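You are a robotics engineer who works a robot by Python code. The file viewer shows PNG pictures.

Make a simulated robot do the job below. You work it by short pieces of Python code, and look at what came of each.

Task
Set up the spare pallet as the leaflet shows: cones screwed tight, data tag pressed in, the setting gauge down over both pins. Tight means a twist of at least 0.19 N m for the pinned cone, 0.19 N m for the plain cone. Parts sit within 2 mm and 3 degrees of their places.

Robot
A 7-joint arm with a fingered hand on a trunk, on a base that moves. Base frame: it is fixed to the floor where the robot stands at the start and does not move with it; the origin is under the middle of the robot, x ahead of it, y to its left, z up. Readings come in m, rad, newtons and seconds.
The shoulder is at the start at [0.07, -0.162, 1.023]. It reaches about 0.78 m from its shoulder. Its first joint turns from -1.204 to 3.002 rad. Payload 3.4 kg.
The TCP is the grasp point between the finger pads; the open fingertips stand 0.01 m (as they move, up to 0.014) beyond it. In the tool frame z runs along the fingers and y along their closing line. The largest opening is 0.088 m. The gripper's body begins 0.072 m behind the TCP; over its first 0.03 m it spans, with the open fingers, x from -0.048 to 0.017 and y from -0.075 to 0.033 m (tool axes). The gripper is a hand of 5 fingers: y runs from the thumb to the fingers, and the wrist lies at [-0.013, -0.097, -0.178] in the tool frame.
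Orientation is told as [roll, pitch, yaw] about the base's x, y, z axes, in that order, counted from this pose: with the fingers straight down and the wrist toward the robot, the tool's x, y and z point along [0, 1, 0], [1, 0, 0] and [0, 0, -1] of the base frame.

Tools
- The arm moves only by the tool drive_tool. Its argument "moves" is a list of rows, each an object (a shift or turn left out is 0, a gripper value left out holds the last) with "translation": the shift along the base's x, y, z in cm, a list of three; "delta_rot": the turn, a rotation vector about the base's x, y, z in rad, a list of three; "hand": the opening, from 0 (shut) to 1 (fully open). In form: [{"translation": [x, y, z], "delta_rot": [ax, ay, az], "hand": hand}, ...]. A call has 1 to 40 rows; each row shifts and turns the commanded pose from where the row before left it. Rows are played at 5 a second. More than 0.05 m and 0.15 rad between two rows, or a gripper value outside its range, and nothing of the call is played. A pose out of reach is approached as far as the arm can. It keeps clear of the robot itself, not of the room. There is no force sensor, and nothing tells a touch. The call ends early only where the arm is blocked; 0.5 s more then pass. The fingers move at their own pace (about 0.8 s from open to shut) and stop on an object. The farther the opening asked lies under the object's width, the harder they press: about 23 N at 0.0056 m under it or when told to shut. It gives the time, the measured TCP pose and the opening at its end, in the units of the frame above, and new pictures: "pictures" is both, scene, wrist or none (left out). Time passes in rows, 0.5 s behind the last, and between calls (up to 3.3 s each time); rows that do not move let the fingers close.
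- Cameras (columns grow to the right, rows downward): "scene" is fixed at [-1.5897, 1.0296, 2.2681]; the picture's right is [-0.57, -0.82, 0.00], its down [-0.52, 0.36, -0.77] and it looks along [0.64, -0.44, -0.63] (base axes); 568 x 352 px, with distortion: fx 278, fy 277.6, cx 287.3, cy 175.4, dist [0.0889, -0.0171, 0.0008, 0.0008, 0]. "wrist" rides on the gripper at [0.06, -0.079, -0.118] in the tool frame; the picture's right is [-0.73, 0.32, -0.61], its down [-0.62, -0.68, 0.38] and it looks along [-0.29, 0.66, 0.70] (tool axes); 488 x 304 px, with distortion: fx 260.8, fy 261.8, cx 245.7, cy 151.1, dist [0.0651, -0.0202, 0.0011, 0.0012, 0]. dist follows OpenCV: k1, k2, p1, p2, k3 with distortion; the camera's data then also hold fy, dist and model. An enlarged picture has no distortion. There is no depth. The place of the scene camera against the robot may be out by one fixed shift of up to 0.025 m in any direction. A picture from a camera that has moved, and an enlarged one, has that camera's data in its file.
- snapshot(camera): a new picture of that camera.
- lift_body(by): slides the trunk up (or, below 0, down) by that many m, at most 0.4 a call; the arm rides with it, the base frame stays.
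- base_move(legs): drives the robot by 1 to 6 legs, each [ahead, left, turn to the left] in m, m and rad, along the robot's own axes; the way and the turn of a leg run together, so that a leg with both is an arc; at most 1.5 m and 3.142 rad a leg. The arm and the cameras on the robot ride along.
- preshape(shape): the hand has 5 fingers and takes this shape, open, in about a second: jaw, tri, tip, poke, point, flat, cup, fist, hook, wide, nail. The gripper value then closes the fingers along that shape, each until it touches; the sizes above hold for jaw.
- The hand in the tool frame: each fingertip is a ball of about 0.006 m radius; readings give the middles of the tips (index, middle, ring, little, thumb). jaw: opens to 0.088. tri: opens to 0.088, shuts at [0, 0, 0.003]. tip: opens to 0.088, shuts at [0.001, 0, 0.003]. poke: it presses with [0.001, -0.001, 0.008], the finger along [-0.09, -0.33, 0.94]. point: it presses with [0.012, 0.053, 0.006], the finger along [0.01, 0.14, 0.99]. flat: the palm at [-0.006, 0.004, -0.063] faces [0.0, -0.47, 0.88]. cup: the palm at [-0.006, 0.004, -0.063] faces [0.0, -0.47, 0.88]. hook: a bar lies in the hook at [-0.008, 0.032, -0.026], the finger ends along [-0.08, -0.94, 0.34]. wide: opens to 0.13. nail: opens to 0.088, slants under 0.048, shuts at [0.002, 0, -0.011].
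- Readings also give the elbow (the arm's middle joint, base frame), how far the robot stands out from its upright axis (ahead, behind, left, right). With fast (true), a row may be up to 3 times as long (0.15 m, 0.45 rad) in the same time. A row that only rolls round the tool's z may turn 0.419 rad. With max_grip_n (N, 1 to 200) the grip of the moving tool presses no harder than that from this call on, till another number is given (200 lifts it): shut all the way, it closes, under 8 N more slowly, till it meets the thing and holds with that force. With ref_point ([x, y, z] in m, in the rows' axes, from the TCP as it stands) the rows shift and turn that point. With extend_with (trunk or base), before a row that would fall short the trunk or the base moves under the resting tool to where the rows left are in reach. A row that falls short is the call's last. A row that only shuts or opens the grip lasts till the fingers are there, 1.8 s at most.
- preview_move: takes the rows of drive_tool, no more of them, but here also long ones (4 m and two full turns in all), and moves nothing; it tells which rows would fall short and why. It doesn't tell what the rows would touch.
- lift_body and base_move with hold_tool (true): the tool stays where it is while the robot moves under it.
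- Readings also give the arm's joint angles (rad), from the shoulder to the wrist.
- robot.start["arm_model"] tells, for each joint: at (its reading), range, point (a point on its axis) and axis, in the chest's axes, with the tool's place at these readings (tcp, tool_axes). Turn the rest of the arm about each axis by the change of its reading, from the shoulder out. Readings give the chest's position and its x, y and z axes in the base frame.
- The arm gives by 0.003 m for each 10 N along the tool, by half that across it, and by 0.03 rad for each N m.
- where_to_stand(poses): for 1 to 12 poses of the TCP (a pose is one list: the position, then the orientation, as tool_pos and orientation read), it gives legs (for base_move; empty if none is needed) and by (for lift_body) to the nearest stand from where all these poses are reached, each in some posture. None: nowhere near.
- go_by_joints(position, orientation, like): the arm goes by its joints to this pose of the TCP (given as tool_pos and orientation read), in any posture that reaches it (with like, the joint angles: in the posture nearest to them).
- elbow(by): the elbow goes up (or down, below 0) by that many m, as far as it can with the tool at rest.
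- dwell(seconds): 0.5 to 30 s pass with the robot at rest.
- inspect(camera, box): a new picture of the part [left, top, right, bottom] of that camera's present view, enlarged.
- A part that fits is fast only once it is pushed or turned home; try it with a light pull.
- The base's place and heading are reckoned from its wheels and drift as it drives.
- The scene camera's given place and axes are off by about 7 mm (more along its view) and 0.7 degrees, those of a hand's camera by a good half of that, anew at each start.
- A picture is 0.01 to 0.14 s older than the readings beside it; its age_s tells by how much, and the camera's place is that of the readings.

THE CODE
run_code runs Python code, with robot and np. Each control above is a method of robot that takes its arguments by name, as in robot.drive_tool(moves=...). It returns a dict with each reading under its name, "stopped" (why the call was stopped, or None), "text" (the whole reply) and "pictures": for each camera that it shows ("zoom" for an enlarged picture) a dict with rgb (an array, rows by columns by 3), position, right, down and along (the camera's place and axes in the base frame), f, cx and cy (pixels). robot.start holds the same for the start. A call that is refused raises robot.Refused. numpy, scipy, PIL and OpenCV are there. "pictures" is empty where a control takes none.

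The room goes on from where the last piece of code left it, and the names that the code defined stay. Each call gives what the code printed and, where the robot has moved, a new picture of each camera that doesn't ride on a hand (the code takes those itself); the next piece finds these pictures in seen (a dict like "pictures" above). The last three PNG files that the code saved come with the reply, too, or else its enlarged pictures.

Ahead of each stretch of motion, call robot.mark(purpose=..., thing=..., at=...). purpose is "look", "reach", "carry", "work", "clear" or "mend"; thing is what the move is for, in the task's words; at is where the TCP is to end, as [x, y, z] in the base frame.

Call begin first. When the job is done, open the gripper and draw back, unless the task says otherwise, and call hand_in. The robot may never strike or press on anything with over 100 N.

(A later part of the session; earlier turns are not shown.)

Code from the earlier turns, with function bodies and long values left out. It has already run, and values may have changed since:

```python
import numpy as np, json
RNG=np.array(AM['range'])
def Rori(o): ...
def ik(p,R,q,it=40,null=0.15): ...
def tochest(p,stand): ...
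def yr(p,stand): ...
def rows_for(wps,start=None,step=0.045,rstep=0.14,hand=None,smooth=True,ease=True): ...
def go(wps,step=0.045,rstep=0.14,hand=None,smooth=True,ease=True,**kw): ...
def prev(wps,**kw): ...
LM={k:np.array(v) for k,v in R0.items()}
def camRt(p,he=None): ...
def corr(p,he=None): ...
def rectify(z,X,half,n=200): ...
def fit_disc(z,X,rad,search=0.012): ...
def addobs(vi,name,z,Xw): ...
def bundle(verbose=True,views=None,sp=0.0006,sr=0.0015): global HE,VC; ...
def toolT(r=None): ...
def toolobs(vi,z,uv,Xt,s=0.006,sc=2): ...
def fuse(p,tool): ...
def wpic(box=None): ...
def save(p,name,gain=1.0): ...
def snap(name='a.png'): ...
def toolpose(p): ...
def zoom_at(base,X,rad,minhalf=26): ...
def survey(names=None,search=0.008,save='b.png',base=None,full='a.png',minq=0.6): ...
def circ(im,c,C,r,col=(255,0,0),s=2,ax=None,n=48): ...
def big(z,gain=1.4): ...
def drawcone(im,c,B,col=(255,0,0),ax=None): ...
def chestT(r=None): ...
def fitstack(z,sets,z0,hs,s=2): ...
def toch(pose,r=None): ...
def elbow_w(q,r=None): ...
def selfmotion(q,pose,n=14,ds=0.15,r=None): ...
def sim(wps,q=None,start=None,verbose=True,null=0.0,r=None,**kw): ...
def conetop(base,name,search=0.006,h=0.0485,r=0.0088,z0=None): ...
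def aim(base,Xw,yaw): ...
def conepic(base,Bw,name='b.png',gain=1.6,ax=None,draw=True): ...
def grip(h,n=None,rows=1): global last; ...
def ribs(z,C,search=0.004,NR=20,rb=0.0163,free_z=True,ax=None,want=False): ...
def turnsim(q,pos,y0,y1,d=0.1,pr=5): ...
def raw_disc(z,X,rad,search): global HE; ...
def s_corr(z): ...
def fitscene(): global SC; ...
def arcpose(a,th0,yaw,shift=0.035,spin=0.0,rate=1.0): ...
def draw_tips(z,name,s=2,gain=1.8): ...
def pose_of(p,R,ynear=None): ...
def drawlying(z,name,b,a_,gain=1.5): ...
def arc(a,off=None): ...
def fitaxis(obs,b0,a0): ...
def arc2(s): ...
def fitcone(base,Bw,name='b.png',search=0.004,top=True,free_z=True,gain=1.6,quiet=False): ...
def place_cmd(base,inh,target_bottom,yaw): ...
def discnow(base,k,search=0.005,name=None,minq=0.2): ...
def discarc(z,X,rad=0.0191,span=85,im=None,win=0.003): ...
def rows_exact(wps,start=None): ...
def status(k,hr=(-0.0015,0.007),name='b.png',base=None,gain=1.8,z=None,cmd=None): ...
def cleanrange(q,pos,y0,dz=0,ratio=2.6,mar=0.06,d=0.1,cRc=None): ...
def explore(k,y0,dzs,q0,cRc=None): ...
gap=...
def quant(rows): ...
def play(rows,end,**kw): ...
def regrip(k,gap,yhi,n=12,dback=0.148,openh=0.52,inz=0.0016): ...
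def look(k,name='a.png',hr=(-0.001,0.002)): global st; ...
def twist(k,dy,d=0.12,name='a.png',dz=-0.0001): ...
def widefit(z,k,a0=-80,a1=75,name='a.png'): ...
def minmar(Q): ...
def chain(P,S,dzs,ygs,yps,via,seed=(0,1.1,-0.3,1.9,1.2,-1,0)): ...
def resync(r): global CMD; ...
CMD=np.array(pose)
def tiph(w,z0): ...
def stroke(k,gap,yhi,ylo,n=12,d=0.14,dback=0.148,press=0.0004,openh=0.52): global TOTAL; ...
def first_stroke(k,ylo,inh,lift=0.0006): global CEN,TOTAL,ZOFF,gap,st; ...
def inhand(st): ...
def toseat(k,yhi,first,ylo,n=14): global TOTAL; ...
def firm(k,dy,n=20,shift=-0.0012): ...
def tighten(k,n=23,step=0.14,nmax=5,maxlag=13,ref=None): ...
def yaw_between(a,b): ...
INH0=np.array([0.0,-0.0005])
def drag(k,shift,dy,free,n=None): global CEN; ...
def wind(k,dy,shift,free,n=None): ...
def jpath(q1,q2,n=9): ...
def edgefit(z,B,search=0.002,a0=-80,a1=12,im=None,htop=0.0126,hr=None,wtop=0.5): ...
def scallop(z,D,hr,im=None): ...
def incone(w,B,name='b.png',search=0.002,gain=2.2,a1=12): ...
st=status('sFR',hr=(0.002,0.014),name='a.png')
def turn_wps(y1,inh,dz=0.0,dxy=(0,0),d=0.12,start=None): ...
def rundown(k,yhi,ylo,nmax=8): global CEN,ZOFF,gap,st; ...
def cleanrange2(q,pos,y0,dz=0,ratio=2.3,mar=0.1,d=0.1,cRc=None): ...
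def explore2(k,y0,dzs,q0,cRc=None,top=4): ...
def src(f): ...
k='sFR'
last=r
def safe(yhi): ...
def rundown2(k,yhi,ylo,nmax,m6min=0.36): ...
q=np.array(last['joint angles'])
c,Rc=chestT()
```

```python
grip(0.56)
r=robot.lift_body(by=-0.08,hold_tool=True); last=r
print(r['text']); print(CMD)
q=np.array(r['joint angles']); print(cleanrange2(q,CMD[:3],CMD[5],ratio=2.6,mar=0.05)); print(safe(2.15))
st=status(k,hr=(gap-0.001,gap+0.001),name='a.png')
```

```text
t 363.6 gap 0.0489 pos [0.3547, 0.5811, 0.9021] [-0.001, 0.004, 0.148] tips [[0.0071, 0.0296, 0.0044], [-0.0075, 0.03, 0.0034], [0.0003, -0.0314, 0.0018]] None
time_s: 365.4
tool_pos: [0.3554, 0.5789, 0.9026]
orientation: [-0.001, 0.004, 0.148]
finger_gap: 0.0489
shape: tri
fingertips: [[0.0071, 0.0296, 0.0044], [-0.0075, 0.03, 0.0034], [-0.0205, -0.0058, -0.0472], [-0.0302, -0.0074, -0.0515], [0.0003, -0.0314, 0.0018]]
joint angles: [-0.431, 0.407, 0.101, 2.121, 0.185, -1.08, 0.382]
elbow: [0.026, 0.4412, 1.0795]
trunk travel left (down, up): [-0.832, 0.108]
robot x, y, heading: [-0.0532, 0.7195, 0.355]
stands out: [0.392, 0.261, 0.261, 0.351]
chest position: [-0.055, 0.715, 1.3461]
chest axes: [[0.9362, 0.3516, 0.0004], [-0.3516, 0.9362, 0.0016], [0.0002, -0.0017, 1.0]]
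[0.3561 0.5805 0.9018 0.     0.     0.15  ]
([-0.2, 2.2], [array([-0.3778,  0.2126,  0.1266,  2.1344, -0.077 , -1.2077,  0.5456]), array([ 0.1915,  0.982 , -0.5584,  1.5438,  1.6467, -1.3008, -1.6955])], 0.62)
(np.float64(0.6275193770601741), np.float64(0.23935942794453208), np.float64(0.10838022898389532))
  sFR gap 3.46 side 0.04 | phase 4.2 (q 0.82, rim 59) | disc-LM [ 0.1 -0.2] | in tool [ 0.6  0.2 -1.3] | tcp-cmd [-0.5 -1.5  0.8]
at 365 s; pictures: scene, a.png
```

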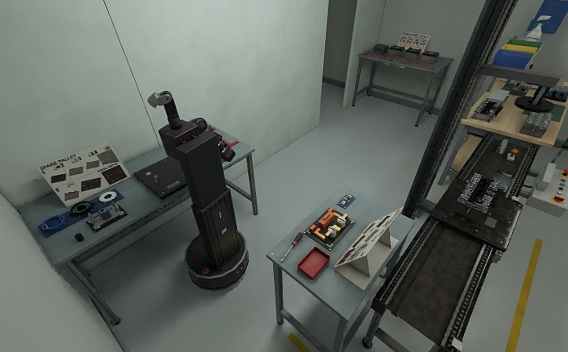

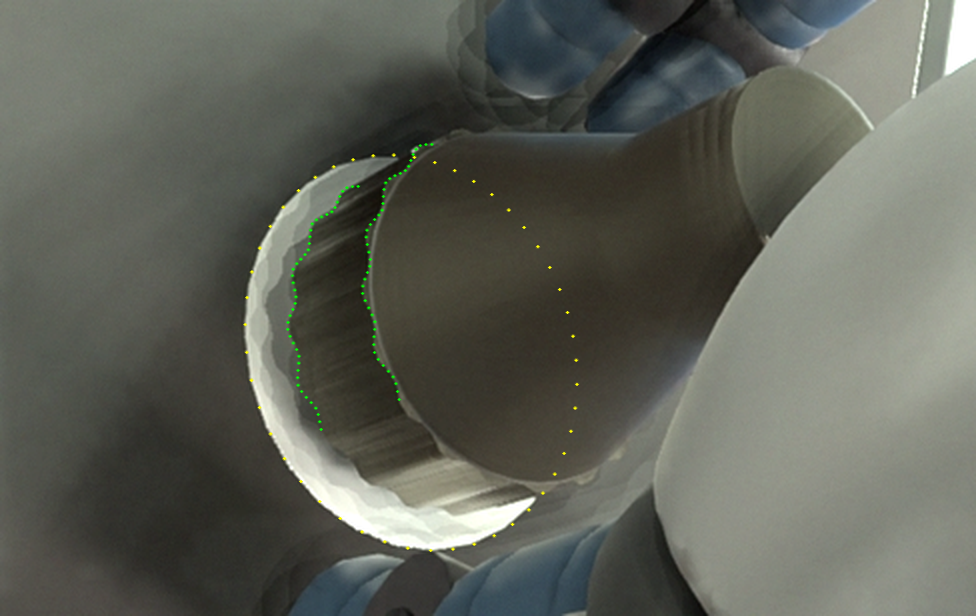

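```python
rundown2(k,2.15,-0.1,4)
```

```text
safe [0.63 0.24 0.11]
t 371.1 pos [0.3548, 0.5809, 0.9024] ori [0.0, -0.006, 2.154] err mm/mrad [-0.6 -0.1  0.   0.  -6.   4. ] gap 0.0258 q [0.237, 1.031, -0.658, 1.557, 1.705, -1.243, -1.698] chest z 1.3444
t 376.1 pos [0.357, 0.5808, 0.9027] ori [0.002, -0.002, -0.105] err mm/mrad [ 0.8  0.2  1.2  2.  -2.  -5. ] gap 0.0248 q [-0.405, 0.401, 0.016, 2.143, -0.035, -1.196, 0.719] chest z 1.3435
  sFR gap 3.24 side 0.03 | phase 4.6 (q 0.88, rim 41) | disc-LM [ 1.4 -0.4] | in tool [-0.7  0.3 -0.5] | tcp-cmd [ 0.6 -0.4  1.7]
     total 9.24 progress 0.3 [0.698, -5.061]
ZOFF 0.00071911216566319 CEN-LM [0.2699 0.6231]
  safe [0.45 0.32 0.2 ]
t 383.4 pos [0.3548, 0.5797, 0.902] ori [0.004, 0.0, 2.154] err mm/mrad [-0.8 -1.2  0.6  4.   0.   4. ] gap 0.025 q [0.253, 1.038, -0.684, 1.557, 1.714, -1.234, -1.698] chest z 1.3447
t 388.2 pos [0.3557, 0.5803, 0.9012] ori [0.002, -0.008, -0.098] err mm/mrad [-0.6 -0.1  0.6  2.  -8.   2. ] gap 0.0241 q [-0.408, 0.438, -0.01, 2.135, -0.033, -1.18, 0.763] chest z 1.3456
  sFR gap 2.59 side -0.00 | phase 1.1 (q 0.82, rim 40) | disc-LM [-0.1  0.4] | in tool [-0.2 -0.2 -2. ] | tcp-cmd [-0.6  0.   0.5]
     total 11.49 progress 0.65 [0.698, -1.222]
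ZOFF 0.0006335161181696615 CEN-LM [0.3347 0.5558]
  safe [0.42 0.34 0.22]
t 395.1 pos [0.3547, 0.5802, 0.901] ori [-0.001, -0.003, 2.152] err mm/mrad [-0.9 -0.6  0.1 -1.  -3.   2. ] gap 0.0269 q [0.272, 1.051, -0.726, 1.555, 1.731, -1.204, -1.707] chest z 1.3462
t 399.9 pos [0.3567, 0.5808, 0.9015] ori [0.004, 0.003, -0.101] err mm/mrad [ 0.3  0.5  1.5  4.   3.  -1. ] gap 0.0243 q [-0.401, 0.478, -0.04, 2.133, -0.026, -1.192, 0.808] chest z 1.3459
  sFR gap 2.23 side -0.06 | phase 13.3 (q 0.74, rim 40) | disc-LM [0.4 0.3] | in tool [-0.6 -0.5 -1.7] | tcp-cmd [0.1 0.4 1. ]
     total 13.74 progress 0.36 [0.698, -1.222]
ZOFF 0.0006838730454235627 CEN-LM [0.3296 0.3978]
  safe [0.38 0.37 0.23]
t 406.9 pos [0.3548, 0.5811, 0.9013] ori [-0.001, -0.002, 2.149] err mm/mrad [-0.8  0.5  0.9 -1.  -2.  -1. ] gap 0.0241 q [0.305, 1.065, -0.78, 1.552, 1.758, -1.18, -1.71] chest z 1.3462
t 411.7 pos [0.3559, 0.5778, 0.9005] ori [0.008, 0.0, -0.104] err mm/mrad [-0.5 -2.4  0.9  8.   0.  -4. ] gap 0.0231 q [-0.401, 0.527, -0.075, 2.131, -0.03, -1.187, 0.871] chest z 1.3463
  sFR gap 1.80 side 0.02 | phase 16.8 (q 0.66, rim 41) | disc-LM [ 0.1 -0.2] | in tool [ 1.  -0.2 -1.4] | tcp-cmd [-0.6 -1.5  1.3]
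     total 15.99 progress 0.43 [0.698, -1.047]
ZOFF 0.0008687393938482824 CEN-LM [0.4399 0.6382]
at 412 s; pictures: scene, a.png
```

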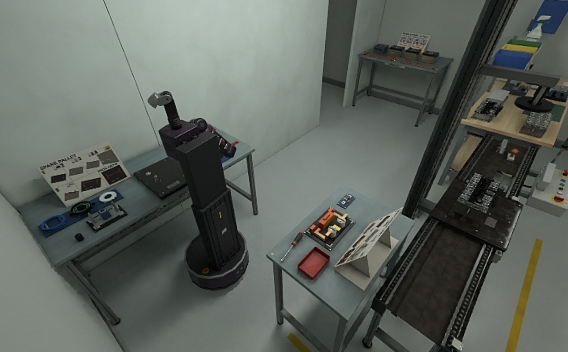

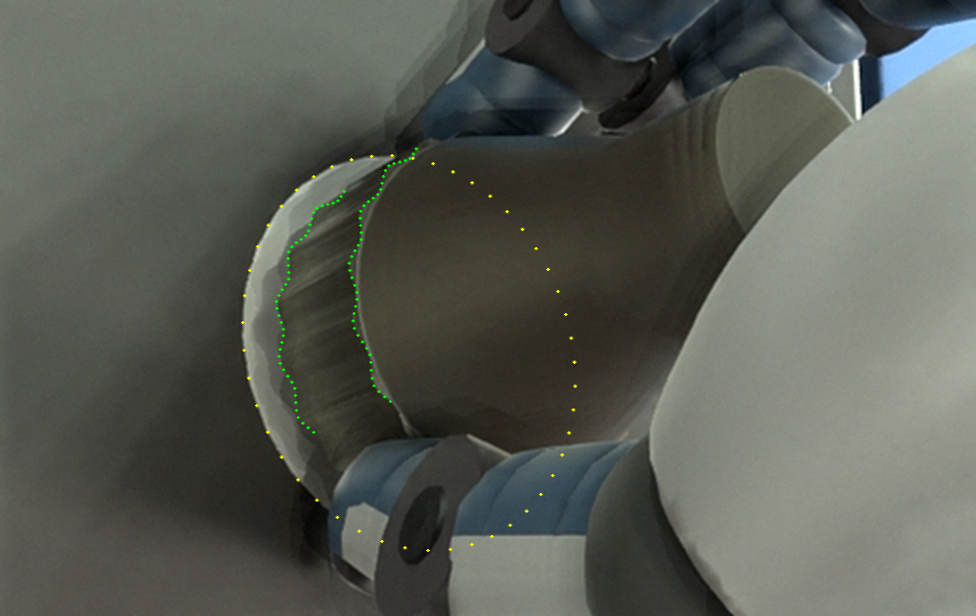

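```python
def fixelbow(J2=0.26,do=True):
    global last
    q=np.array(last['joint angles']); sm=selfmotion(q,CMD,n=14,ds=0.08); s=min(sm,key=lambda s:abs(s[1]-J2))
    by=float(elbow_w(s)[2]-elbow_w(q)[2]); print('target',np.round(s,2),'by',round(by,3))
    if do:
        r=robot.elbow(by=by); last=r; print(r['joint angles'],r['tool_pos'],r['orientation'],r['stopped'])
grip(0.54); fixelbow(0.25)
print(safe(2.12))
rundown2(k,2.12,-0.1,3)
```

```text
t 413.2 gap 0.0477 pos [0.3557, 0.5783, 0.9004] [0.007, 0.002, -0.101] tips [[0.0074, 0.0301, 0.0041], [-0.0077, 0.0305, 0.0044], [0.0, -0.0322, 0.0023]] None
target [-0.39  0.25  0.12  2.12 -0.03 -1.18  0.53] by -0.029
[-0.396, 0.284, 0.103, 2.129, -0.023, -1.18, 0.567] [0.3562, 0.578, 0.9003] [0.007, 0.003, -0.101] None
(np.float64(0.5752405780362095), np.float64(0.2619795052835491), np.float64(0.1540713117209358))
  safe [0.58 0.26 0.15]
t 420.4 pos [0.3571, 0.5813, 0.8989] ori [0.001, -0.001, 2.117] err mm/mrad [ 1.3  0.4 -0.9  1.  -1.  -3. ] gap 0.025 q [0.204, 1.016, -0.614, 1.555, 1.686, -1.237, -1.677] chest z 1.3455
t 425.6 pos [0.3561, 0.5797, 0.8996] ori [0.001, -0.007, -0.096] err mm/mrad [-0.4 -0.7  0.6  1.  -7.   4. ] gap 0.0233 q [-0.405, 0.37, 0.033, 2.124, -0.037, -1.171, 0.677] chest z 1.3464
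  sFR gap 1.39 side -0.05 | phase 15.3 (q 0.65, rim 40) | disc-LM [0.8 0.5] | in tool [ 0.7  0.2 -1.3] | tcp-cmd [-0.4 -0.8  1.6]
     total 18.21 progress 0.41 [0.698, -5.061]
ZOFF 0.0011263554290333092 CEN-LM [0.6374 0.8014]
  safe [0.48 0.31 0.21]
t 433.0 pos [0.356, 0.5816, 0.898] ori [-0.004, 0.002, 2.123] err mm/mrad [ 0.   0.6 -1.2 -4.   2.   3. ] gap 0.0253 q [0.232, 1.025, -0.663, 1.546, 1.7, -1.211, -1.688] chest z 1.3468
t 437.7 pos [0.3567, 0.5787, 0.8977] ori [0.005, -0.003, -0.102] err mm/mrad [-0.  -1.9 -0.6  5.  -3.  -2. ] gap 0.024 q [-0.408, 0.403, 0.014, 2.126, -0.035, -1.171, 0.721] chest z 1.3456
  sFR gap 0.88 side -0.11 | phase 11.7 (q 0.62, rim 41) | disc-LM [0.6 0.4] | in tool [ 1.8 -0.4 -2.9] | tcp-cmd [-0.4 -2.1  0.2]
     total 20.43 progress 0.5 [0.698, -5.061]
ZOFF 0.0005890016772678831 CEN-LM [0.7143 1.2338]
  safe [0.44 0.32 0.23]
t 445.5 pos [0.356, 0.5814, 0.9001] ori [-0.006, -0.002, 2.124] err mm/mrad [-0.  -0.1  0.9 -6.  -2.   4. ] gap 0.0263 q [0.246, 1.04, -0.689, 1.552, 1.723, -1.197, -1.691] chest z 1.3454
t 450.2 pos [0.3573, 0.5806, 0.8988] ori [0.005, 0.001, -0.096] err mm/mrad [ 0.5 -0.4  0.4  5.   1.   4. ] gap 0.0241 q [-0.407, 0.443, -0.01, 2.128, -0.021, -1.176, 0.761] chest z 1.3459
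  sFR gap 0.38 side -0.06 | phase 14.0 (q 0.68, rim 40) | disc-LM [0.2 1.3] | in tool [ 0.7 -0.9 -2. ] | tcp-cmd [-0.2 -0.6  0.5]
     total 22.65 progress 0.5 [0.698, -1.222]
ZOFF 0.00048462028186980186 CEN-LM [0.6311 1.4073]
at 450 s; pictures: scene, a.png
```

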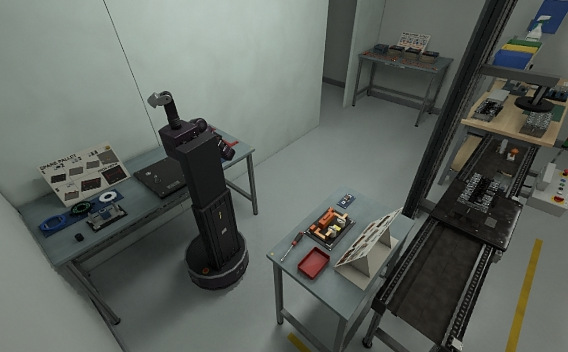

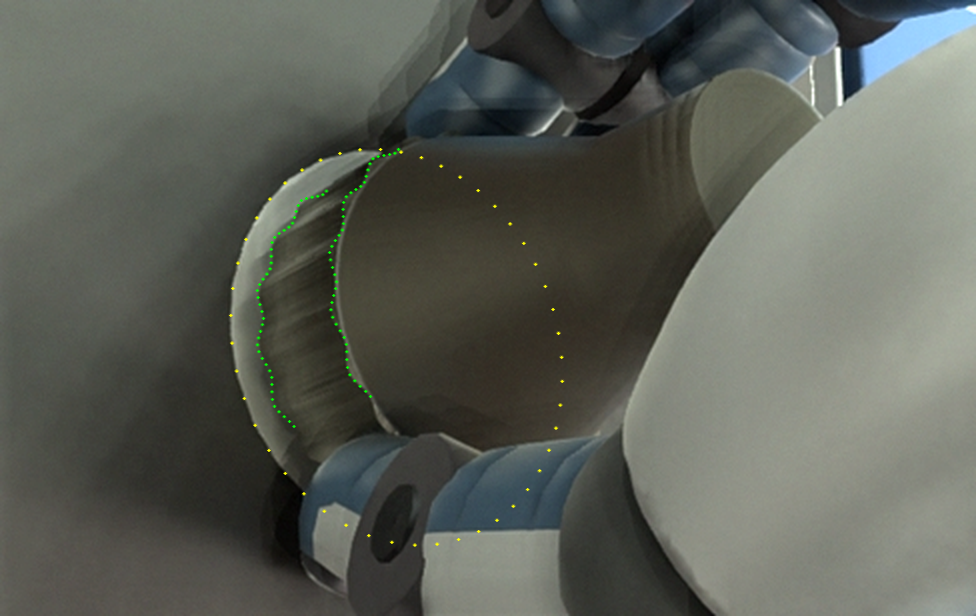

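```python
print(safe(2.15))
ref=toseat(k,2.15,1.75,-0.3)
```

```text
(np.float64(0.4161027839643704), np.float64(0.3416923891943882), np.float64(0.22953523012129473))
t 457.2 pos [0.3553, 0.5805, 0.8986] ori [-0.002, -0.004, 2.15] err mm/mrad [-0.6 -1.1 -0.3 -2.  -4.   0. ] gap 0.0253 q [0.283, 1.051, -0.747, 1.545, 1.74, -1.194, -1.717] chest z 1.3467
  sFR gap 0.65 side -0.01 | phase 13.6 (q 0.62, rim 38) | disc-LM [0.5 0.3] | in tool [-0.9  0.1 -2.1] | tcp-cmd [-0.6 -2.1  0.2]
     in-hand phase 16.3 yaw err mrad 0.9 tips [[0.0079, 0.0177, 0.0024], [-0.007, 0.0179, 0.0029], [0.0004, -0.02, 0.0019]]
t 461.6 pos [0.356, 0.5806, 0.8994] ori [0.008, -0.002, 0.398] err mm/mrad [-0.7 -0.8  0.6  8.  -2.  -2. ] gap 0.0223 q [-0.443, 0.819, -0.134, 2.073, 0.323, -0.838, 0.562] chest z 1.3453
  sFR gap 0.13 side -0.10 | phase 2.6 (q 0.67, rim 38) | disc-LM [-0.3 -0.4] | in tool [-0.7 -0.6 -1.5] | tcp-cmd [-1.2 -1.1  0.4]
     in-hand phase 15.8 yaw err mrad -2.7 tips [[0.0068, 0.0163, 0.0038], [-0.008, 0.0172, 0.0022], [0.0005, -0.02, 0.0033]]
     >>> total 24.4 lag -0.5
t 463.0 pos [0.3561, 0.5808, 0.8994] ori [0.007, -0.001, -0.021] err mm/mrad [-0.6 -0.4  0.7  7.  -1.  -1. ] gap 0.0223 q [-0.414, 0.552, -0.068, 2.128, 0.023, -1.133, 0.806] chest z 1.3449
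  sFR gap 0.01 side 0.02 | phase 15.8 (q 0.67, rim 39) | disc-LM [ 0.1 -0.1] | in tool [-1.1 -0.1 -0.9] | tcp-cmd [-0.8 -0.4  0.9]
     in-hand phase 17.0 yaw err mrad -1.8 tips [[0.0074, 0.0171, 0.0045], [-0.008, 0.0172, 0.0022], [0.0005, -0.02, 0.0033]]
     >>> total 24.82 lag 0.7
at 463 s; pictures: scene, a.png
```

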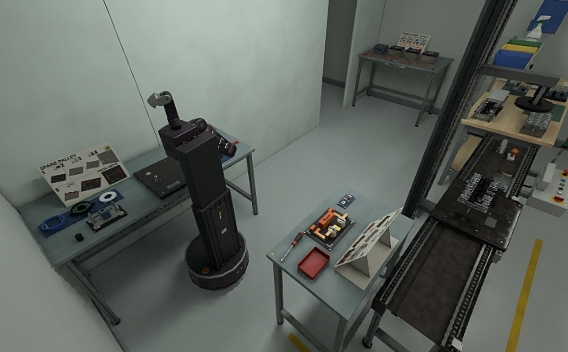

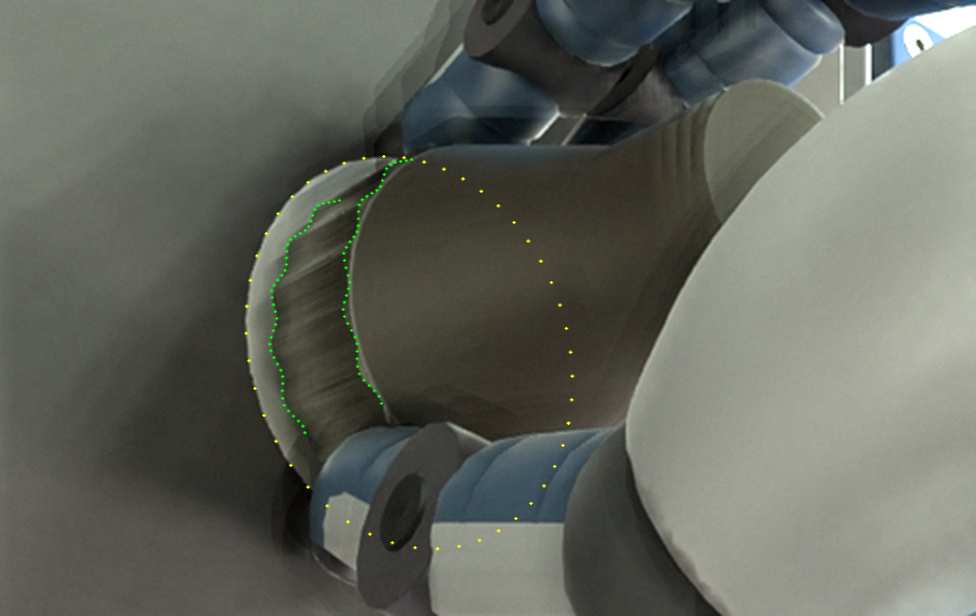

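```python
print(safe(0.9))
regrip(k,0.0,0.9,20,inz=0.0014); s0=look(k,None); ref=inhand(s0)
FREE=CMD[:2]+(Rori(CMD[3:])@np.r_[s0['tool'][:2],0])[:2]
for i in range(3):
    ph0=st['ph']; s_=twist(k,0.26,d=0.09); TOTAL+=0.26; lag=(inhand(s_)-ref+4)%18-4; print('     >>> total',round(TOTAL,2),'lag',round(lag,1))
    if lag>3.5: break
```

```text
(np.float64(0.46181839594413), np.float64(0.1382198409354128), np.float64(0.27604886707088605))
t 467.7 pos [0.3561, 0.5801, 0.899] ori [0.001, 0.002, 0.9] err mm/mrad [-0.4 -1.5  0.4  1.   2.   0. ] gap 0.0224 q [-0.253, 1.166, -0.468, 1.948, 0.789, -0.473, 0.11] chest z 1.3439
  sFR gap 0.19 side -0.09 | phase 16.6 (q 0.60, rim 39) | disc-LM [ 0.4 -0.7] | in tool [-0.2 -0.  -1.5] | tcp-cmd [-0.7 -2.3  0.6]
     in-hand phase 1.1 yaw err mrad -1.9 tips [[0.008, 0.0167, 0.0032], [-0.0076, 0.0167, 0.0033], [-0.0001, -0.0201, 0.0027]]
t 469.2 pos [0.3534, 0.5818, 0.8992] ori [0.009, -0.003, 0.646] err mm/mrad [-3.2  0.3  0.7  9.  -3.   6. ] gap 0.0204 q [-0.407, 1.0, -0.246, 2.019, 0.515, -0.644, 0.393] chest z 1.345
  sFR gap 0.07 side -0.03 | phase 11.4 (q 0.64, rim 42) | disc-LM [-0.6  0.5] | in tool [-1.1  0.1 -1.3] | tcp-cmd [-2.3 -0.4  0.7]
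     in-hand phase 10.4 yaw err mrad 4.8 tips [[0.0084, 0.0157, 0.0034], [-0.0063, 0.0187, 0.0027], [-0.0029, -0.0195, 0.0019]]
     >>> total 25.08 lag 9.3
at 469 s; pictures: scene, a.png
```

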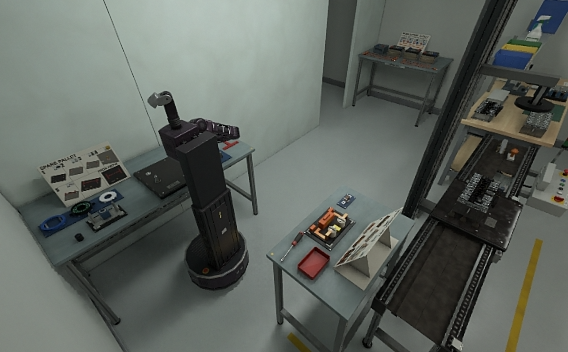

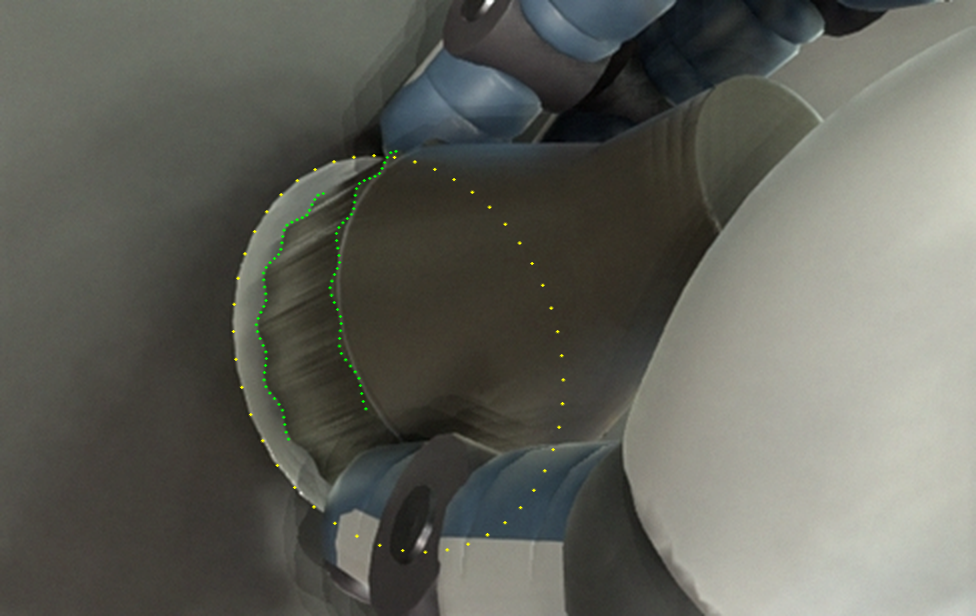

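```python
m,g=wind(k,0.09,-0.0006,FREE)
m,g=wind(k,0.03,-0.0022,FREE)
```

```text
t 470.0 pos [0.3538, 0.5816, 0.8992] ori [0.005, -0.004, 0.56] err mm/mrad [-3.2  0.6  0.7  5.  -4.  10. ] gap 0.0204 q [-0.428, 0.937, -0.197, 2.04, 0.442, -0.712, 0.459] chest z 1.345
  sFR gap 0.01 side -0.06 | phase 5.9 (q 0.65, rim 41) | disc-LM [-0.7  0.5] | in tool [-0.7 -0.2 -1.4] | tcp-cmd [-2.3  0.1  0.6]
     in-hand phase 9.9 yaw err mrad 8.4 tips [[0.0084, 0.0157, 0.0034], [-0.0063, 0.0187, 0.0027], [-0.0017, -0.0184, 0.0023]]
     >>> cone moved 5.5 of 5.2 deg, arm gives 1.3 mm
t 470.5 pos [0.3564, 0.5802, 0.8988] ori [0.007, 0.001, 0.53] err mm/mrad [-1.8  1.1  0.3  7.   1.  10. ] gap 0.0203 q [-0.428, 0.923, -0.188, 2.04, 0.431, -0.733, 0.478] chest z 1.3455
  sFR gap 0.02 side -0.06 | phase 2.8 (q 0.67, rim 40) | disc-LM [ 0.5 -0.1] | in tool [ 0.2 -0.2 -1.4] | tcp-cmd [-1.8  0.6  0.6]
     in-hand phase 8.5 yaw err mrad 9.3 tips [[0.0089, 0.0171, 0.0038], [-0.0063, 0.0187, 0.0027], [-0.0009, -0.0192, 0.0017]]
     >>> cone moved 3.0 of 1.7 deg, arm gives 2.6 mm
at 470 s; pictures: scene, a.png
```

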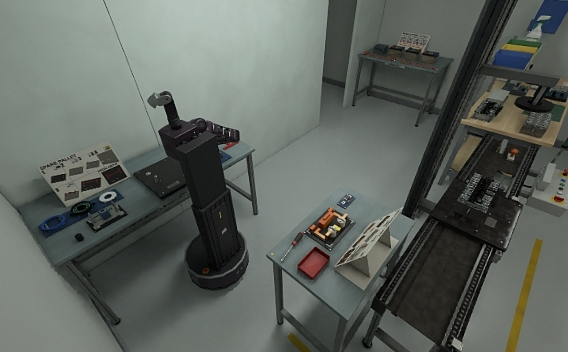

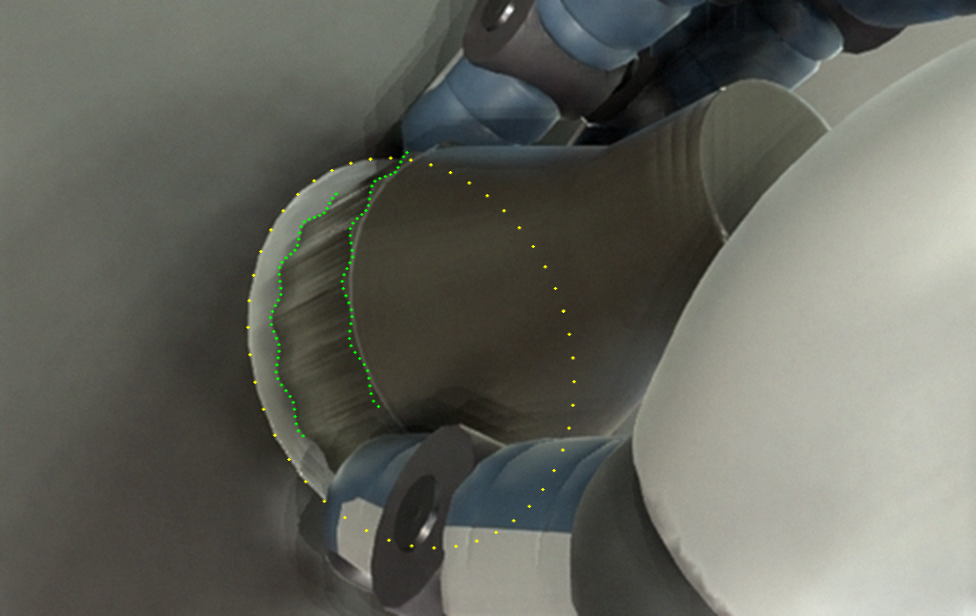

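```python
for i in range(4):
    m,g=wind(k,0.13,0.0,FREE); TOTAL+=0.13
    if m<3.0: break
```

```text
t 471.4 pos [0.3564, 0.5803, 0.8989] ori [0.006, -0.001, 0.403] err mm/mrad [-1.8  1.2  0.4  6.  -1.  13. ] gap 0.0213 q [-0.447, 0.827, -0.134, 2.07, 0.326, -0.826, 0.562] chest z 1.3454
  sFR gap -0.02 side -0.06 | phase 14.6 (q 0.72, rim 40) | disc-LM [0.3 0.6] | in tool [ 0.1 -0.4 -1.5] | tcp-cmd [-2.   1.4  0.5]
     in-hand phase 9.5 yaw err mrad 12.4 tips [[0.0082, 0.017, 0.0031], [-0.0063, 0.0187, 0.0027], [-0.0002, -0.0191, 0.0016]]
     >>> cone moved 6.2 of 7.4 deg, arm gives 2.7 mm
t 472.0 pos [0.3564, 0.5806, 0.8987] ori [0.005, -0.003, 0.272] err mm/mrad [-1.8  1.6  0.2  5.  -3.  12. ] gap 0.0213 q [-0.447, 0.735, -0.099, 2.091, 0.23, -0.922, 0.637] chest z 1.3454
  sFR gap -0.03 side -0.01 | phase 8.9 (q 0.70, rim 40) | disc-LM [ 0.5 -0.3] | in tool [-0.3 -0.3 -1.3] | tcp-cmd [-1.9  0.9  0.6]
     in-hand phase 11.4 yaw err mrad 11.3 tips [[0.0077, 0.0149, 0.0027], [-0.0063, 0.0187, 0.0027], [-0.0003, -0.0195, 0.0025]]
     >>> cone moved 5.7 of 7.4 deg, arm gives 3.1 mm
t 472.8 pos [0.3563, 0.5814, 0.8999] ori [0.002, 0.002, 0.144] err mm/mrad [-1.9  2.5  1.4  2.   2.  14. ] gap 0.0213 q [-0.431, 0.646, -0.08, 2.108, 0.141, -1.025, 0.707] chest z 1.3454
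  sFR gap -0.05 side -0.02 | phase 7.2 (q 0.67, rim 42) | disc-LM [ 0.8 -0.4] | in tool [-1.4 -0.4 -0.5] | tcp-cmd [-1.6  2.   1.4]
     in-hand phase 17.0 yaw err mrad 11.9 tips [[0.0077, 0.0149, 0.0027], [-0.0063, 0.0187, 0.0027], [-0.0027, -0.0204, 0.0021]]
     >>> cone moved 1.8 of 7.4 deg, arm gives 4.1 mm
at 473 s; pictures: scene, a.png
```

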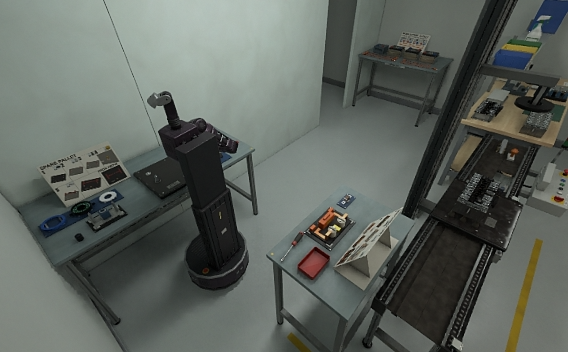

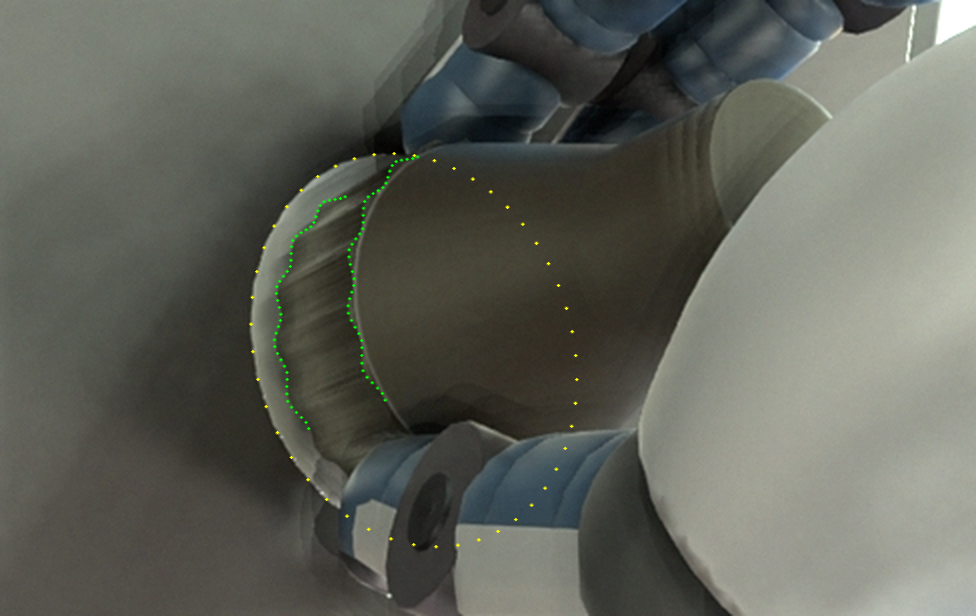

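```python
m,g=wind(k,0.04,-0.0003,FREE)
y0=toolpose(st['z'])[5]; t0=st['tool'].copy(); ph0=st['ph']; o0=last['orientation'][2]
if m<1.5:
    robot.mark(purpose='clear',thing='plain cone',at=[float(x) for x in CMD[:3]+[0,0,0.06]])
    grip(0.58); s1=look(k,'a.png')
    print('spring-back mrad',(toolpose(s1['z'])[5]-y0)*1000,(last['orientation'][2]-o0)*1000,'mm',(s1['tool']-t0)*1000,'cone moved',np.degrees(s1['ph']-ph0))
```

```text
t 473.4 pos [0.357, 0.5743, 0.9004] ori [0.004, -0.004, 0.096] err mm/mrad [-1.3 -4.3  1.9  4.  -4.   6. ] gap 0.0206 q [-0.435, 0.621, -0.066, 2.114, 0.108, -1.045, 0.731] chest z 1.3453
  sFR gap -0.01 side -0.06 | phase 7.1 (q 0.70, rim 43) | disc-LM [ 0.5 -0.5] | in tool [ 4.8 -0.5 -0.2] | tcp-cmd [-1.2 -4.1  1.7]
     in-hand phase 1.7 yaw err mrad 5.3 tips [[0.0071, 0.0173, 0.0035], [-0.0077, 0.0128, 0.0022], [0.0018, -0.0206, 0.0038]]
     >>> cone moved 0.0 of 2.3 deg, arm gives -1.8 mm
t 474.8 gap 0.052 pos [0.3578, 0.5776, 0.8984] [0.0, -0.005, 0.093] tips [[0.0081, 0.0316, 0.0033], [-0.0071, 0.03, 0.0028], [-0.0004, -0.0329, 0.0026]] None
  sFR gap -0.24 side 0.06 | phase 7.8 (q 0.77, rim 52) | disc-LM [-0.1  0.9] | in tool [ 2.8 -1.9 -1.6] | tcp-cmd [-0.6 -0.5  0.1]
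     in-hand phase 2.6 yaw err mrad 0.8 tips [[0.0081, 0.0316, 0.0033], [-0.0071, 0.03, 0.0028], [-0.0004, -0.0329, 0.0026]]
spring-back mrad -4.5504099647742375 -3.0000000000000027 mm [-2.083  -1.4075 -1.4129] cone moved 0.6356655302035767
at 475 s; pictures: scene, a.png
```

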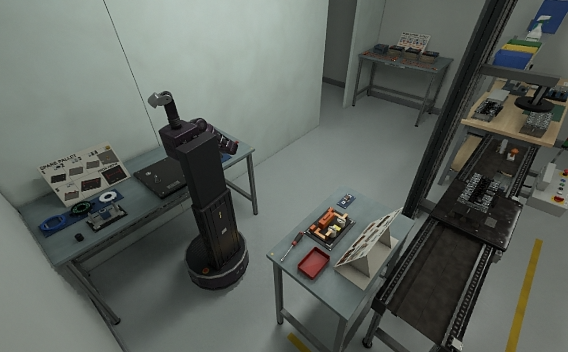

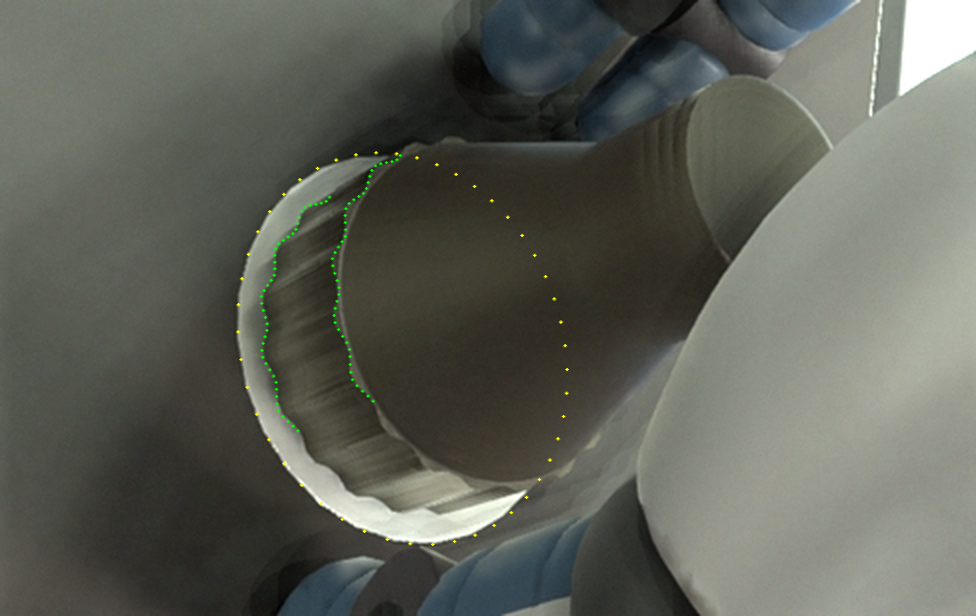

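```python
print(LM['plA'],LM['sRL'],CMD)
P=LM['plA']; S=LM['sRL']
for y in [0.1,0.4,0.7,1.0,1.25]:
    print('--- yaw',y)
    wp=[np.r_[CMD[:2],0.955,0,0,CMD[5]],np.r_[CMD[0]-0.01,CMD[1]-0.04,0.985,0,0,CMD[5]+0.25*(y-CMD[5])],np.r_[P[0],P[1],0.965,0,0,y]]
    Q=sim(wp); 
    g=np.r_[P[:2],0.8795,0,0,y]
    Q2=sim([g],q=Q[-1],start=wp[-1])
    for y2 in [2.0]:
        wp3=[np.r_[P[:2],0.97,0,0,y],np.r_[0.33,0.68,1.0,0,0,(y+y2)/2],np.r_[S[:2]-[0.005,0.03],0.97,0,0,y2],np.r_[S[:2],0.923,0,0,y2]]
        Q3=sim(wp3,q=Q2[-1],start=g)
        print('      range',cleanrange2(Q3[-1],np.r_[S[:2],0.9],y2,ratio=2.6,mar=0.05)[0::2])
```

```text
[0.3126 0.3965 0.8688] [0.4066 0.9478 0.8885] [0.3583 0.5786 0.8985 0.     0.     0.09  ]
--- yaw 0.1
rows 7 end [-1.13  0.77  0.66  2.12  0.72 -0.65  0.4 ] margin [0.02 1.01 1.91 0.14 2.14 0.16 2.25] maxstep [0.18 0.09 0.19 0.12 0.13 0.18 0.11] min|J6| 0.65 err 0.0 elbow [-0.0202  0.3126  1.2361]
rows 2 end [-0.91  0.73  0.37  1.85  0.61 -0.49  0.34] margin [0.02 1.14 1.91 0.39 2.14 0.76 2.6 ] maxstep [0.11 0.02 0.15 0.14 0.07 0.08 0.03] min|J6| 0.49 err 0.0 elbow [-0.0064  0.3324  1.1882]
rows 23 end [ 0.83  0.1  -0.91  0.91  1.28 -1.18 -1.2 ] margin [0.02 0.5  1.65 0.13 1.58 0.12 1.81] maxstep [0.3  0.1  0.27 0.19 0.09 0.08 0.16] min|J6| 0.49 err 0.0 elbow [0.2952 0.665  1.1489]
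      range ([2.0, 2.0], 1.18)
--- yaw 0.4
rows 7 end [-1.13  0.8   0.7   2.02  1.19 -0.61 -0.24] margin [0.02 1.01 1.86 0.15 1.68 0.16 2.25] maxstep [0.22 0.13 0.21 0.13 0.32 0.21 0.44] min|J6| 0.61 err 0.0 elbow [-0.013   0.3092  1.2393]
rows 2 end [-0.92  0.8   0.39  1.76  1.19 -0.43 -0.38] margin [0.02 1.2  1.86 0.5  1.67 0.8  2.62] maxstep [0.11 0.   0.16 0.14 0.03 0.09 0.09] min|J6| 0.43 err 0.0 elbow [0.0091 0.3218 1.1998]
rows 21 end [ 0.81  0.09 -0.86  0.91  1.23 -1.21 -1.2 ] margin [0.02 0.49 1.71 0.19 1.62 0.08 1.8 ] maxstep [0.31 0.11 0.3  0.19 0.07 0.12 0.15] min|J6| 0.43 err 0.0 elbow [0.2915 0.6673 1.1456]
      range ([2.0, 2.0], 1.21)
--- yaw 0.7
rows 7 end [-1.13  0.87  0.71  1.91  1.59 -0.68 -0.79] margin [0.02 1.01 1.85 0.17 1.28 0.17 2.21] maxstep [0.27 0.17 0.22 0.16 0.45 0.26 0.62] min|J6| 0.62 err 0.0 elbow [0.0067 0.3015 1.247 ]
rows 2 end [-0.87  0.84  0.4   1.65  1.63 -0.59 -1.01] margin [0.02 1.24 1.85 0.61 1.23 0.73 1.99] maxstep [0.14 0.03 0.17 0.14 0.03 0.06 0.13] min|J6| 0.59 err 0.0 elbow [0.0248 0.3199 1.1978]
rows 20 end [ 0.81  0.09 -0.87  0.91  1.24 -1.2  -1.2 ] margin [0.02 0.49 1.7  0.25 1.23 0.08 1.8 ] maxstep [0.41 0.14 0.35 0.19 0.11 0.16 0.15] min|J6| 0.59 err 0.0 elbow [0.2921 0.6669 1.146 ]
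      range ([2.0, 2.0], 1.2)
--- yaw 1.0
rows 10 end [-1.09  0.95  0.7   1.79  1.82 -0.84 -1.2 ] margin [0.02 1.01 1.87 0.17 1.04 0.17 1.8 ] maxstep [0.21 0.12 0.17 0.13 0.37 0.21 0.5 ] min|J6| 0.58 err 0.0 elbow [0.0312 0.2965 1.2495]
rows 2 end [-0.8   0.91  0.35  1.53  1.84 -0.77 -1.4 ] margin [0.06 1.31 1.87 0.72 1.03 0.57 1.6 ] maxstep [0.16 0.03 0.18 0.14 0.01 0.05 0.11] min|J6| 0.77 err 0.0 elbow [0.0507 0.3157 1.2003]
rows 20 end [-1.13  2.55  0.54  1.94 -0.02  0.23  1.29] margin [0.02 0.02 1.83 0.31 1.02 0.57 0.02] maxstep [0.18 0.43 0.29 0.13 1.63 0.38 1.84] min|J6| 0.05 err 0.2155 elbow [0.3576 0.526  1.4356]
      range ([2.0, 2.0], 0.23)
--- yaw 1.25
rows 13 end [-1.05  1.02  0.66  1.71  1.93 -0.98 -1.45] margin [0.02 1.01 1.89 0.18 0.94 0.18 1.55] maxstep [0.18 0.13 0.12 0.1  0.31 0.17 0.41] min|J6| 0.57 err 0.0 elbow [0.0557 0.2935 1.2527]
rows 2 end [-0.73  0.99  0.26  1.44  1.94 -0.91 -1.65] margin [0.1  1.39 1.91 0.81 0.92 0.43 1.35] maxstep [0.18 0.04 0.21 0.14 0.01 0.06 0.1 ] min|J6| 0.91 err 0.0 elbow [0.0773 0.3129 1.2051]
rows 20 end [-1.13  2.55  0.54  1.96 -0.12  0.19  1.39] margin [0.02 0.02 1.86 0.36 0.9  0.45 1.35] maxstep [0.18 0.4  0.2  0.13 0.81 0.33 0.8 ] min|J6| 0.08 err 0.215 elbow [0.3576 0.526  1.4356]
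      range ([2.0, 2.0], 0.19)
at 475 s; pictures: none, as the robot has not moved
```

```python
c,Rc=chestT(); U=np.array([0.966,0.257,0]); V=np.array([-0.257,0.966,0])
Sg=np.r_[S[:2],0.901]
for dv,du in [(0,0),(0.08,0),(0.15,0)]:
  for cz in [1.42,1.345,1.28,1.22]:
    r2=dict(last); r2['chest position']=list(np.r_[c[:2],cz]+V*dv+U*du)
    p,R=toch(np.r_[Sg,0,0,1.0],r2); qq,e=ik(p,R,np.array([0.4,0.2,-0.7,1.2,0.3,-0.8,0.0]),60,null=0.05)
    if e>1e-3: print(dv,cz,'unreach',e); continue
    best=[]
    for s in selfmotion(qq,np.r_[Sg,0,0,1.0],n=12,ds=0.15,r=r2):
        rg,ends,m6=cleanrange2(s,Sg,1.0,cRc=chestT(r2),ratio=2.6,mar=0.06)
        if m6>0.4: best.append((round(rg[1]-rg[0],1),rg,m6,np.round(s,2),np.round(ends[0],2),np.round(ends[1],2)))
    best.sort(key=lambda b:-b[0])
    print('dv',dv,'cz',cz)
    for b in best[:2]: print('     ',*b)
```

```text
dv 0 cz 1.42
      0.0 [1.0, 1.0] 0.83 [ 0.35 -0.38  0.13  1.01  0.02 -0.83 -0.75] [ 0.35 -0.38  0.13  1.01  0.02 -0.83 -0.75] [ 0.35 -0.38  0.13  1.01  0.02 -0.83 -0.75]
      0.0 [1.0, 1.0] 0.83 [ 0.35 -0.35  0.05  1.01  0.05 -0.83 -0.69] [ 0.35 -0.35  0.05  1.01  0.05 -0.83 -0.69] [ 0.35 -0.35  0.05  1.01  0.05 -0.83 -0.69]
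dv 0 cz 1.345
      1.2 [0.6, 1.8] 0.61 [ 0.82  0.29 -1.36  1.35  0.55 -0.82  0.56] [ 0.72  0.21 -1.25  1.38  0.22 -1.08  0.98] [ 0.99  0.22 -1.48  0.98  1.64 -0.76 -0.94]
      1.2 [0.6, 1.8] 0.54 [ 0.88  0.3  -1.46  1.35  0.56 -0.78  0.64] [ 0.78  0.22 -1.34  1.38  0.26 -1.07  1.05] [ 1.03  0.22 -1.57  0.98  1.73 -0.71 -0.94]
dv 0 cz 1.28
      1.7 [0.4, 2.1] 0.6 [ 1.07  0.36 -1.57  1.55  0.66 -0.88  0.78] [ 0.97  0.24 -1.46  1.55  0.36 -1.34  1.35] [ 1.16  0.22 -1.56  1.    1.9  -0.97 -1.2 ]
      1.6 [0.5, 2.1] 0.82 [ 0.87  0.33 -1.27  1.55  0.59 -1.01  0.56] [ 0.78  0.22 -1.2   1.57  0.25 -1.34  1.05] [ 1.06  0.21 -1.33  1.    1.68 -1.08 -1.17]
dv 0 cz 1.22
      1.8 [0.5, 2.3] 0.68 [ 1.25  0.4  -1.62  1.67  0.78 -0.95  0.85] [ 1.18  0.29 -1.56  1.69  0.56 -1.34  1.36] [ 1.27  0.21 -1.54  1.01  1.97 -1.16 -1.31]
      1.8 [0.5, 2.3] 0.6 [ 1.32  0.39 -1.72  1.67  0.8  -0.9   0.92] [ 1.25  0.29 -1.65  1.69  0.6  -1.3   1.43] [ 1.3   0.21 -1.6   1.01  2.03 -1.13 -1.33]
dv 0.08 cz 1.42
      1.3 [0.5, 1.8] 0.5 [ 0.6   0.36 -1.15  1.19  0.6  -0.61  0.22] [ 0.43  0.23 -0.9   1.26  0.03 -0.89  0.78] [ 0.81  0.24 -1.28  0.71  1.74 -0.81 -1.39]
      1.2 [0.6, 1.8] 0.56 [ 0.56  0.34 -1.05  1.19  0.59 -0.65  0.13] [ 0.41  0.23 -0.84  1.26  0.1  -0.84  0.61] [ 0.78  0.23 -1.18  0.71  1.65 -0.84 -1.38]
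dv 0.08 cz 1.345
      2.1 [0.2, 2.3] 0.73 [ 0.65  0.47 -1.1   1.5   0.6  -0.85  0.31] [ 0.48  0.24 -0.91  1.53 -0.04 -1.32  1.07] [ 0.96  0.23 -1.25  0.73  1.73 -1.24 -1.68]
      2.1 [0.2, 2.3] 0.66 [ 0.71  0.49 -1.21  1.5   0.61 -0.81  0.39] [ 0.53  0.27 -1.    1.53  0.01 -1.32  1.15] [ 0.99  0.23 -1.33  0.73  1.81 -1.21 -1.68]
dv 0.08 cz 1.28
      2.1 [0.4, 2.5] 0.73 [ 0.9   0.58 -1.33  1.69  0.69 -0.91  0.55] [ 0.78  0.45 -1.22  1.74  0.29 -1.35  1.15] [ 1.13  0.28 -1.41  0.87  1.88 -1.35 -1.7 ]
      2.1 [0.4, 2.5] 0.65 [ 0.97  0.59 -1.44  1.69  0.7  -0.87  0.61] [ 0.85  0.47 -1.31  1.74  0.33 -1.33  1.22] [ 1.15  0.28 -1.49  0.87  1.95 -1.32 -1.71]
dv 0.08 cz 1.22
      2.1 [0.4, 2.5] 0.52 [ 1.35  0.63 -1.77  1.82  0.82 -0.81  0.85] [ 1.24  0.52 -1.66  1.87  0.57 -1.32  1.48] [ 1.34  0.36 -1.66  1.06  2.13 -1.28 -1.61]
      2.0 [0.5, 2.5] 0.69 [ 1.2   0.64 -1.56  1.82  0.81 -0.91  0.73] [ 1.12  0.54 -1.49  1.87  0.54 -1.31  1.27] [ 1.28  0.36 -1.53  1.06  2.02 -1.34 -1.58]
dv 0.15 cz 1.42
      1.8 [0.1, 1.9] 0.48 [ 0.58  0.53 -1.13  1.26  0.76 -0.55  0.08] [ 0.31  0.24 -0.7   1.35 -0.17 -1.06  1.03] [ 0.8   0.35 -1.23  0.69  1.82 -0.95 -1.62]
      1.7 [0.2, 1.9] 0.54 [ 0.53  0.51 -1.03  1.26  0.75 -0.59 -0.  ] [ 0.28  0.24 -0.64  1.36 -0.13 -1.    0.88] [ 0.78  0.34 -1.14  0.69  1.74 -0.98 -1.61]
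dv 0.15 cz 1.345
      2.3 [0.1, 2.4] 0.7 [ 0.61  0.64 -1.06  1.56  0.73 -0.78  0.2 ] [ 0.41  0.38 -0.82  1.64 -0.02 -1.33  1.09] [ 0.96  0.35 -1.24  0.74  1.76 -1.35 -1.85]
      2.3 [0.1, 2.4] 0.63 [ 0.68  0.67 -1.17  1.56  0.73 -0.73  0.27] [ 0.46  0.42 -0.91  1.64  0.03 -1.33  1.16] [ 0.98  0.35 -1.32  0.74  1.83 -1.32 -1.86]
dv 0.15 cz 1.28
      2.2 [0.3, 2.5] 0.58 [ 1.    0.79 -1.49  1.75  0.79 -0.74  0.53] [ 0.84  0.65 -1.32  1.84  0.35 -1.3   1.3 ] [ 1.17  0.46 -1.53  0.97  2.01 -1.33 -1.79]
      2.2 [0.3, 2.5] 0.5 [ 1.08  0.79 -1.59  1.75  0.78 -0.7   0.6 ] [ 0.9   0.66 -1.41  1.84  0.37 -1.28  1.36] [ 1.2   0.46 -1.61  0.97  2.07 -1.3  -1.8 ]
dv 0.15 cz 1.22
      2.2 [0.3, 2.5] 0.59 [ 1.28  0.84 -1.68  1.88  0.89 -0.77  0.65] [ 1.15  0.71 -1.55  1.97  0.53 -1.35  1.45] [ 1.31  0.53 -1.61  1.14  2.1  -1.34 -1.68]
      2.2 [0.3, 2.5] 0.52 [ 1.35  0.83 -1.78  1.88  0.89 -0.72  0.7 ] [ 1.22  0.71 -1.63  1.97  0.55 -1.32  1.5 ] [ 1.35  0.53 -1.68  1.14  2.15 -1.31 -1.7 ]
at 475 s; pictures: none, as the robot has not moved
```

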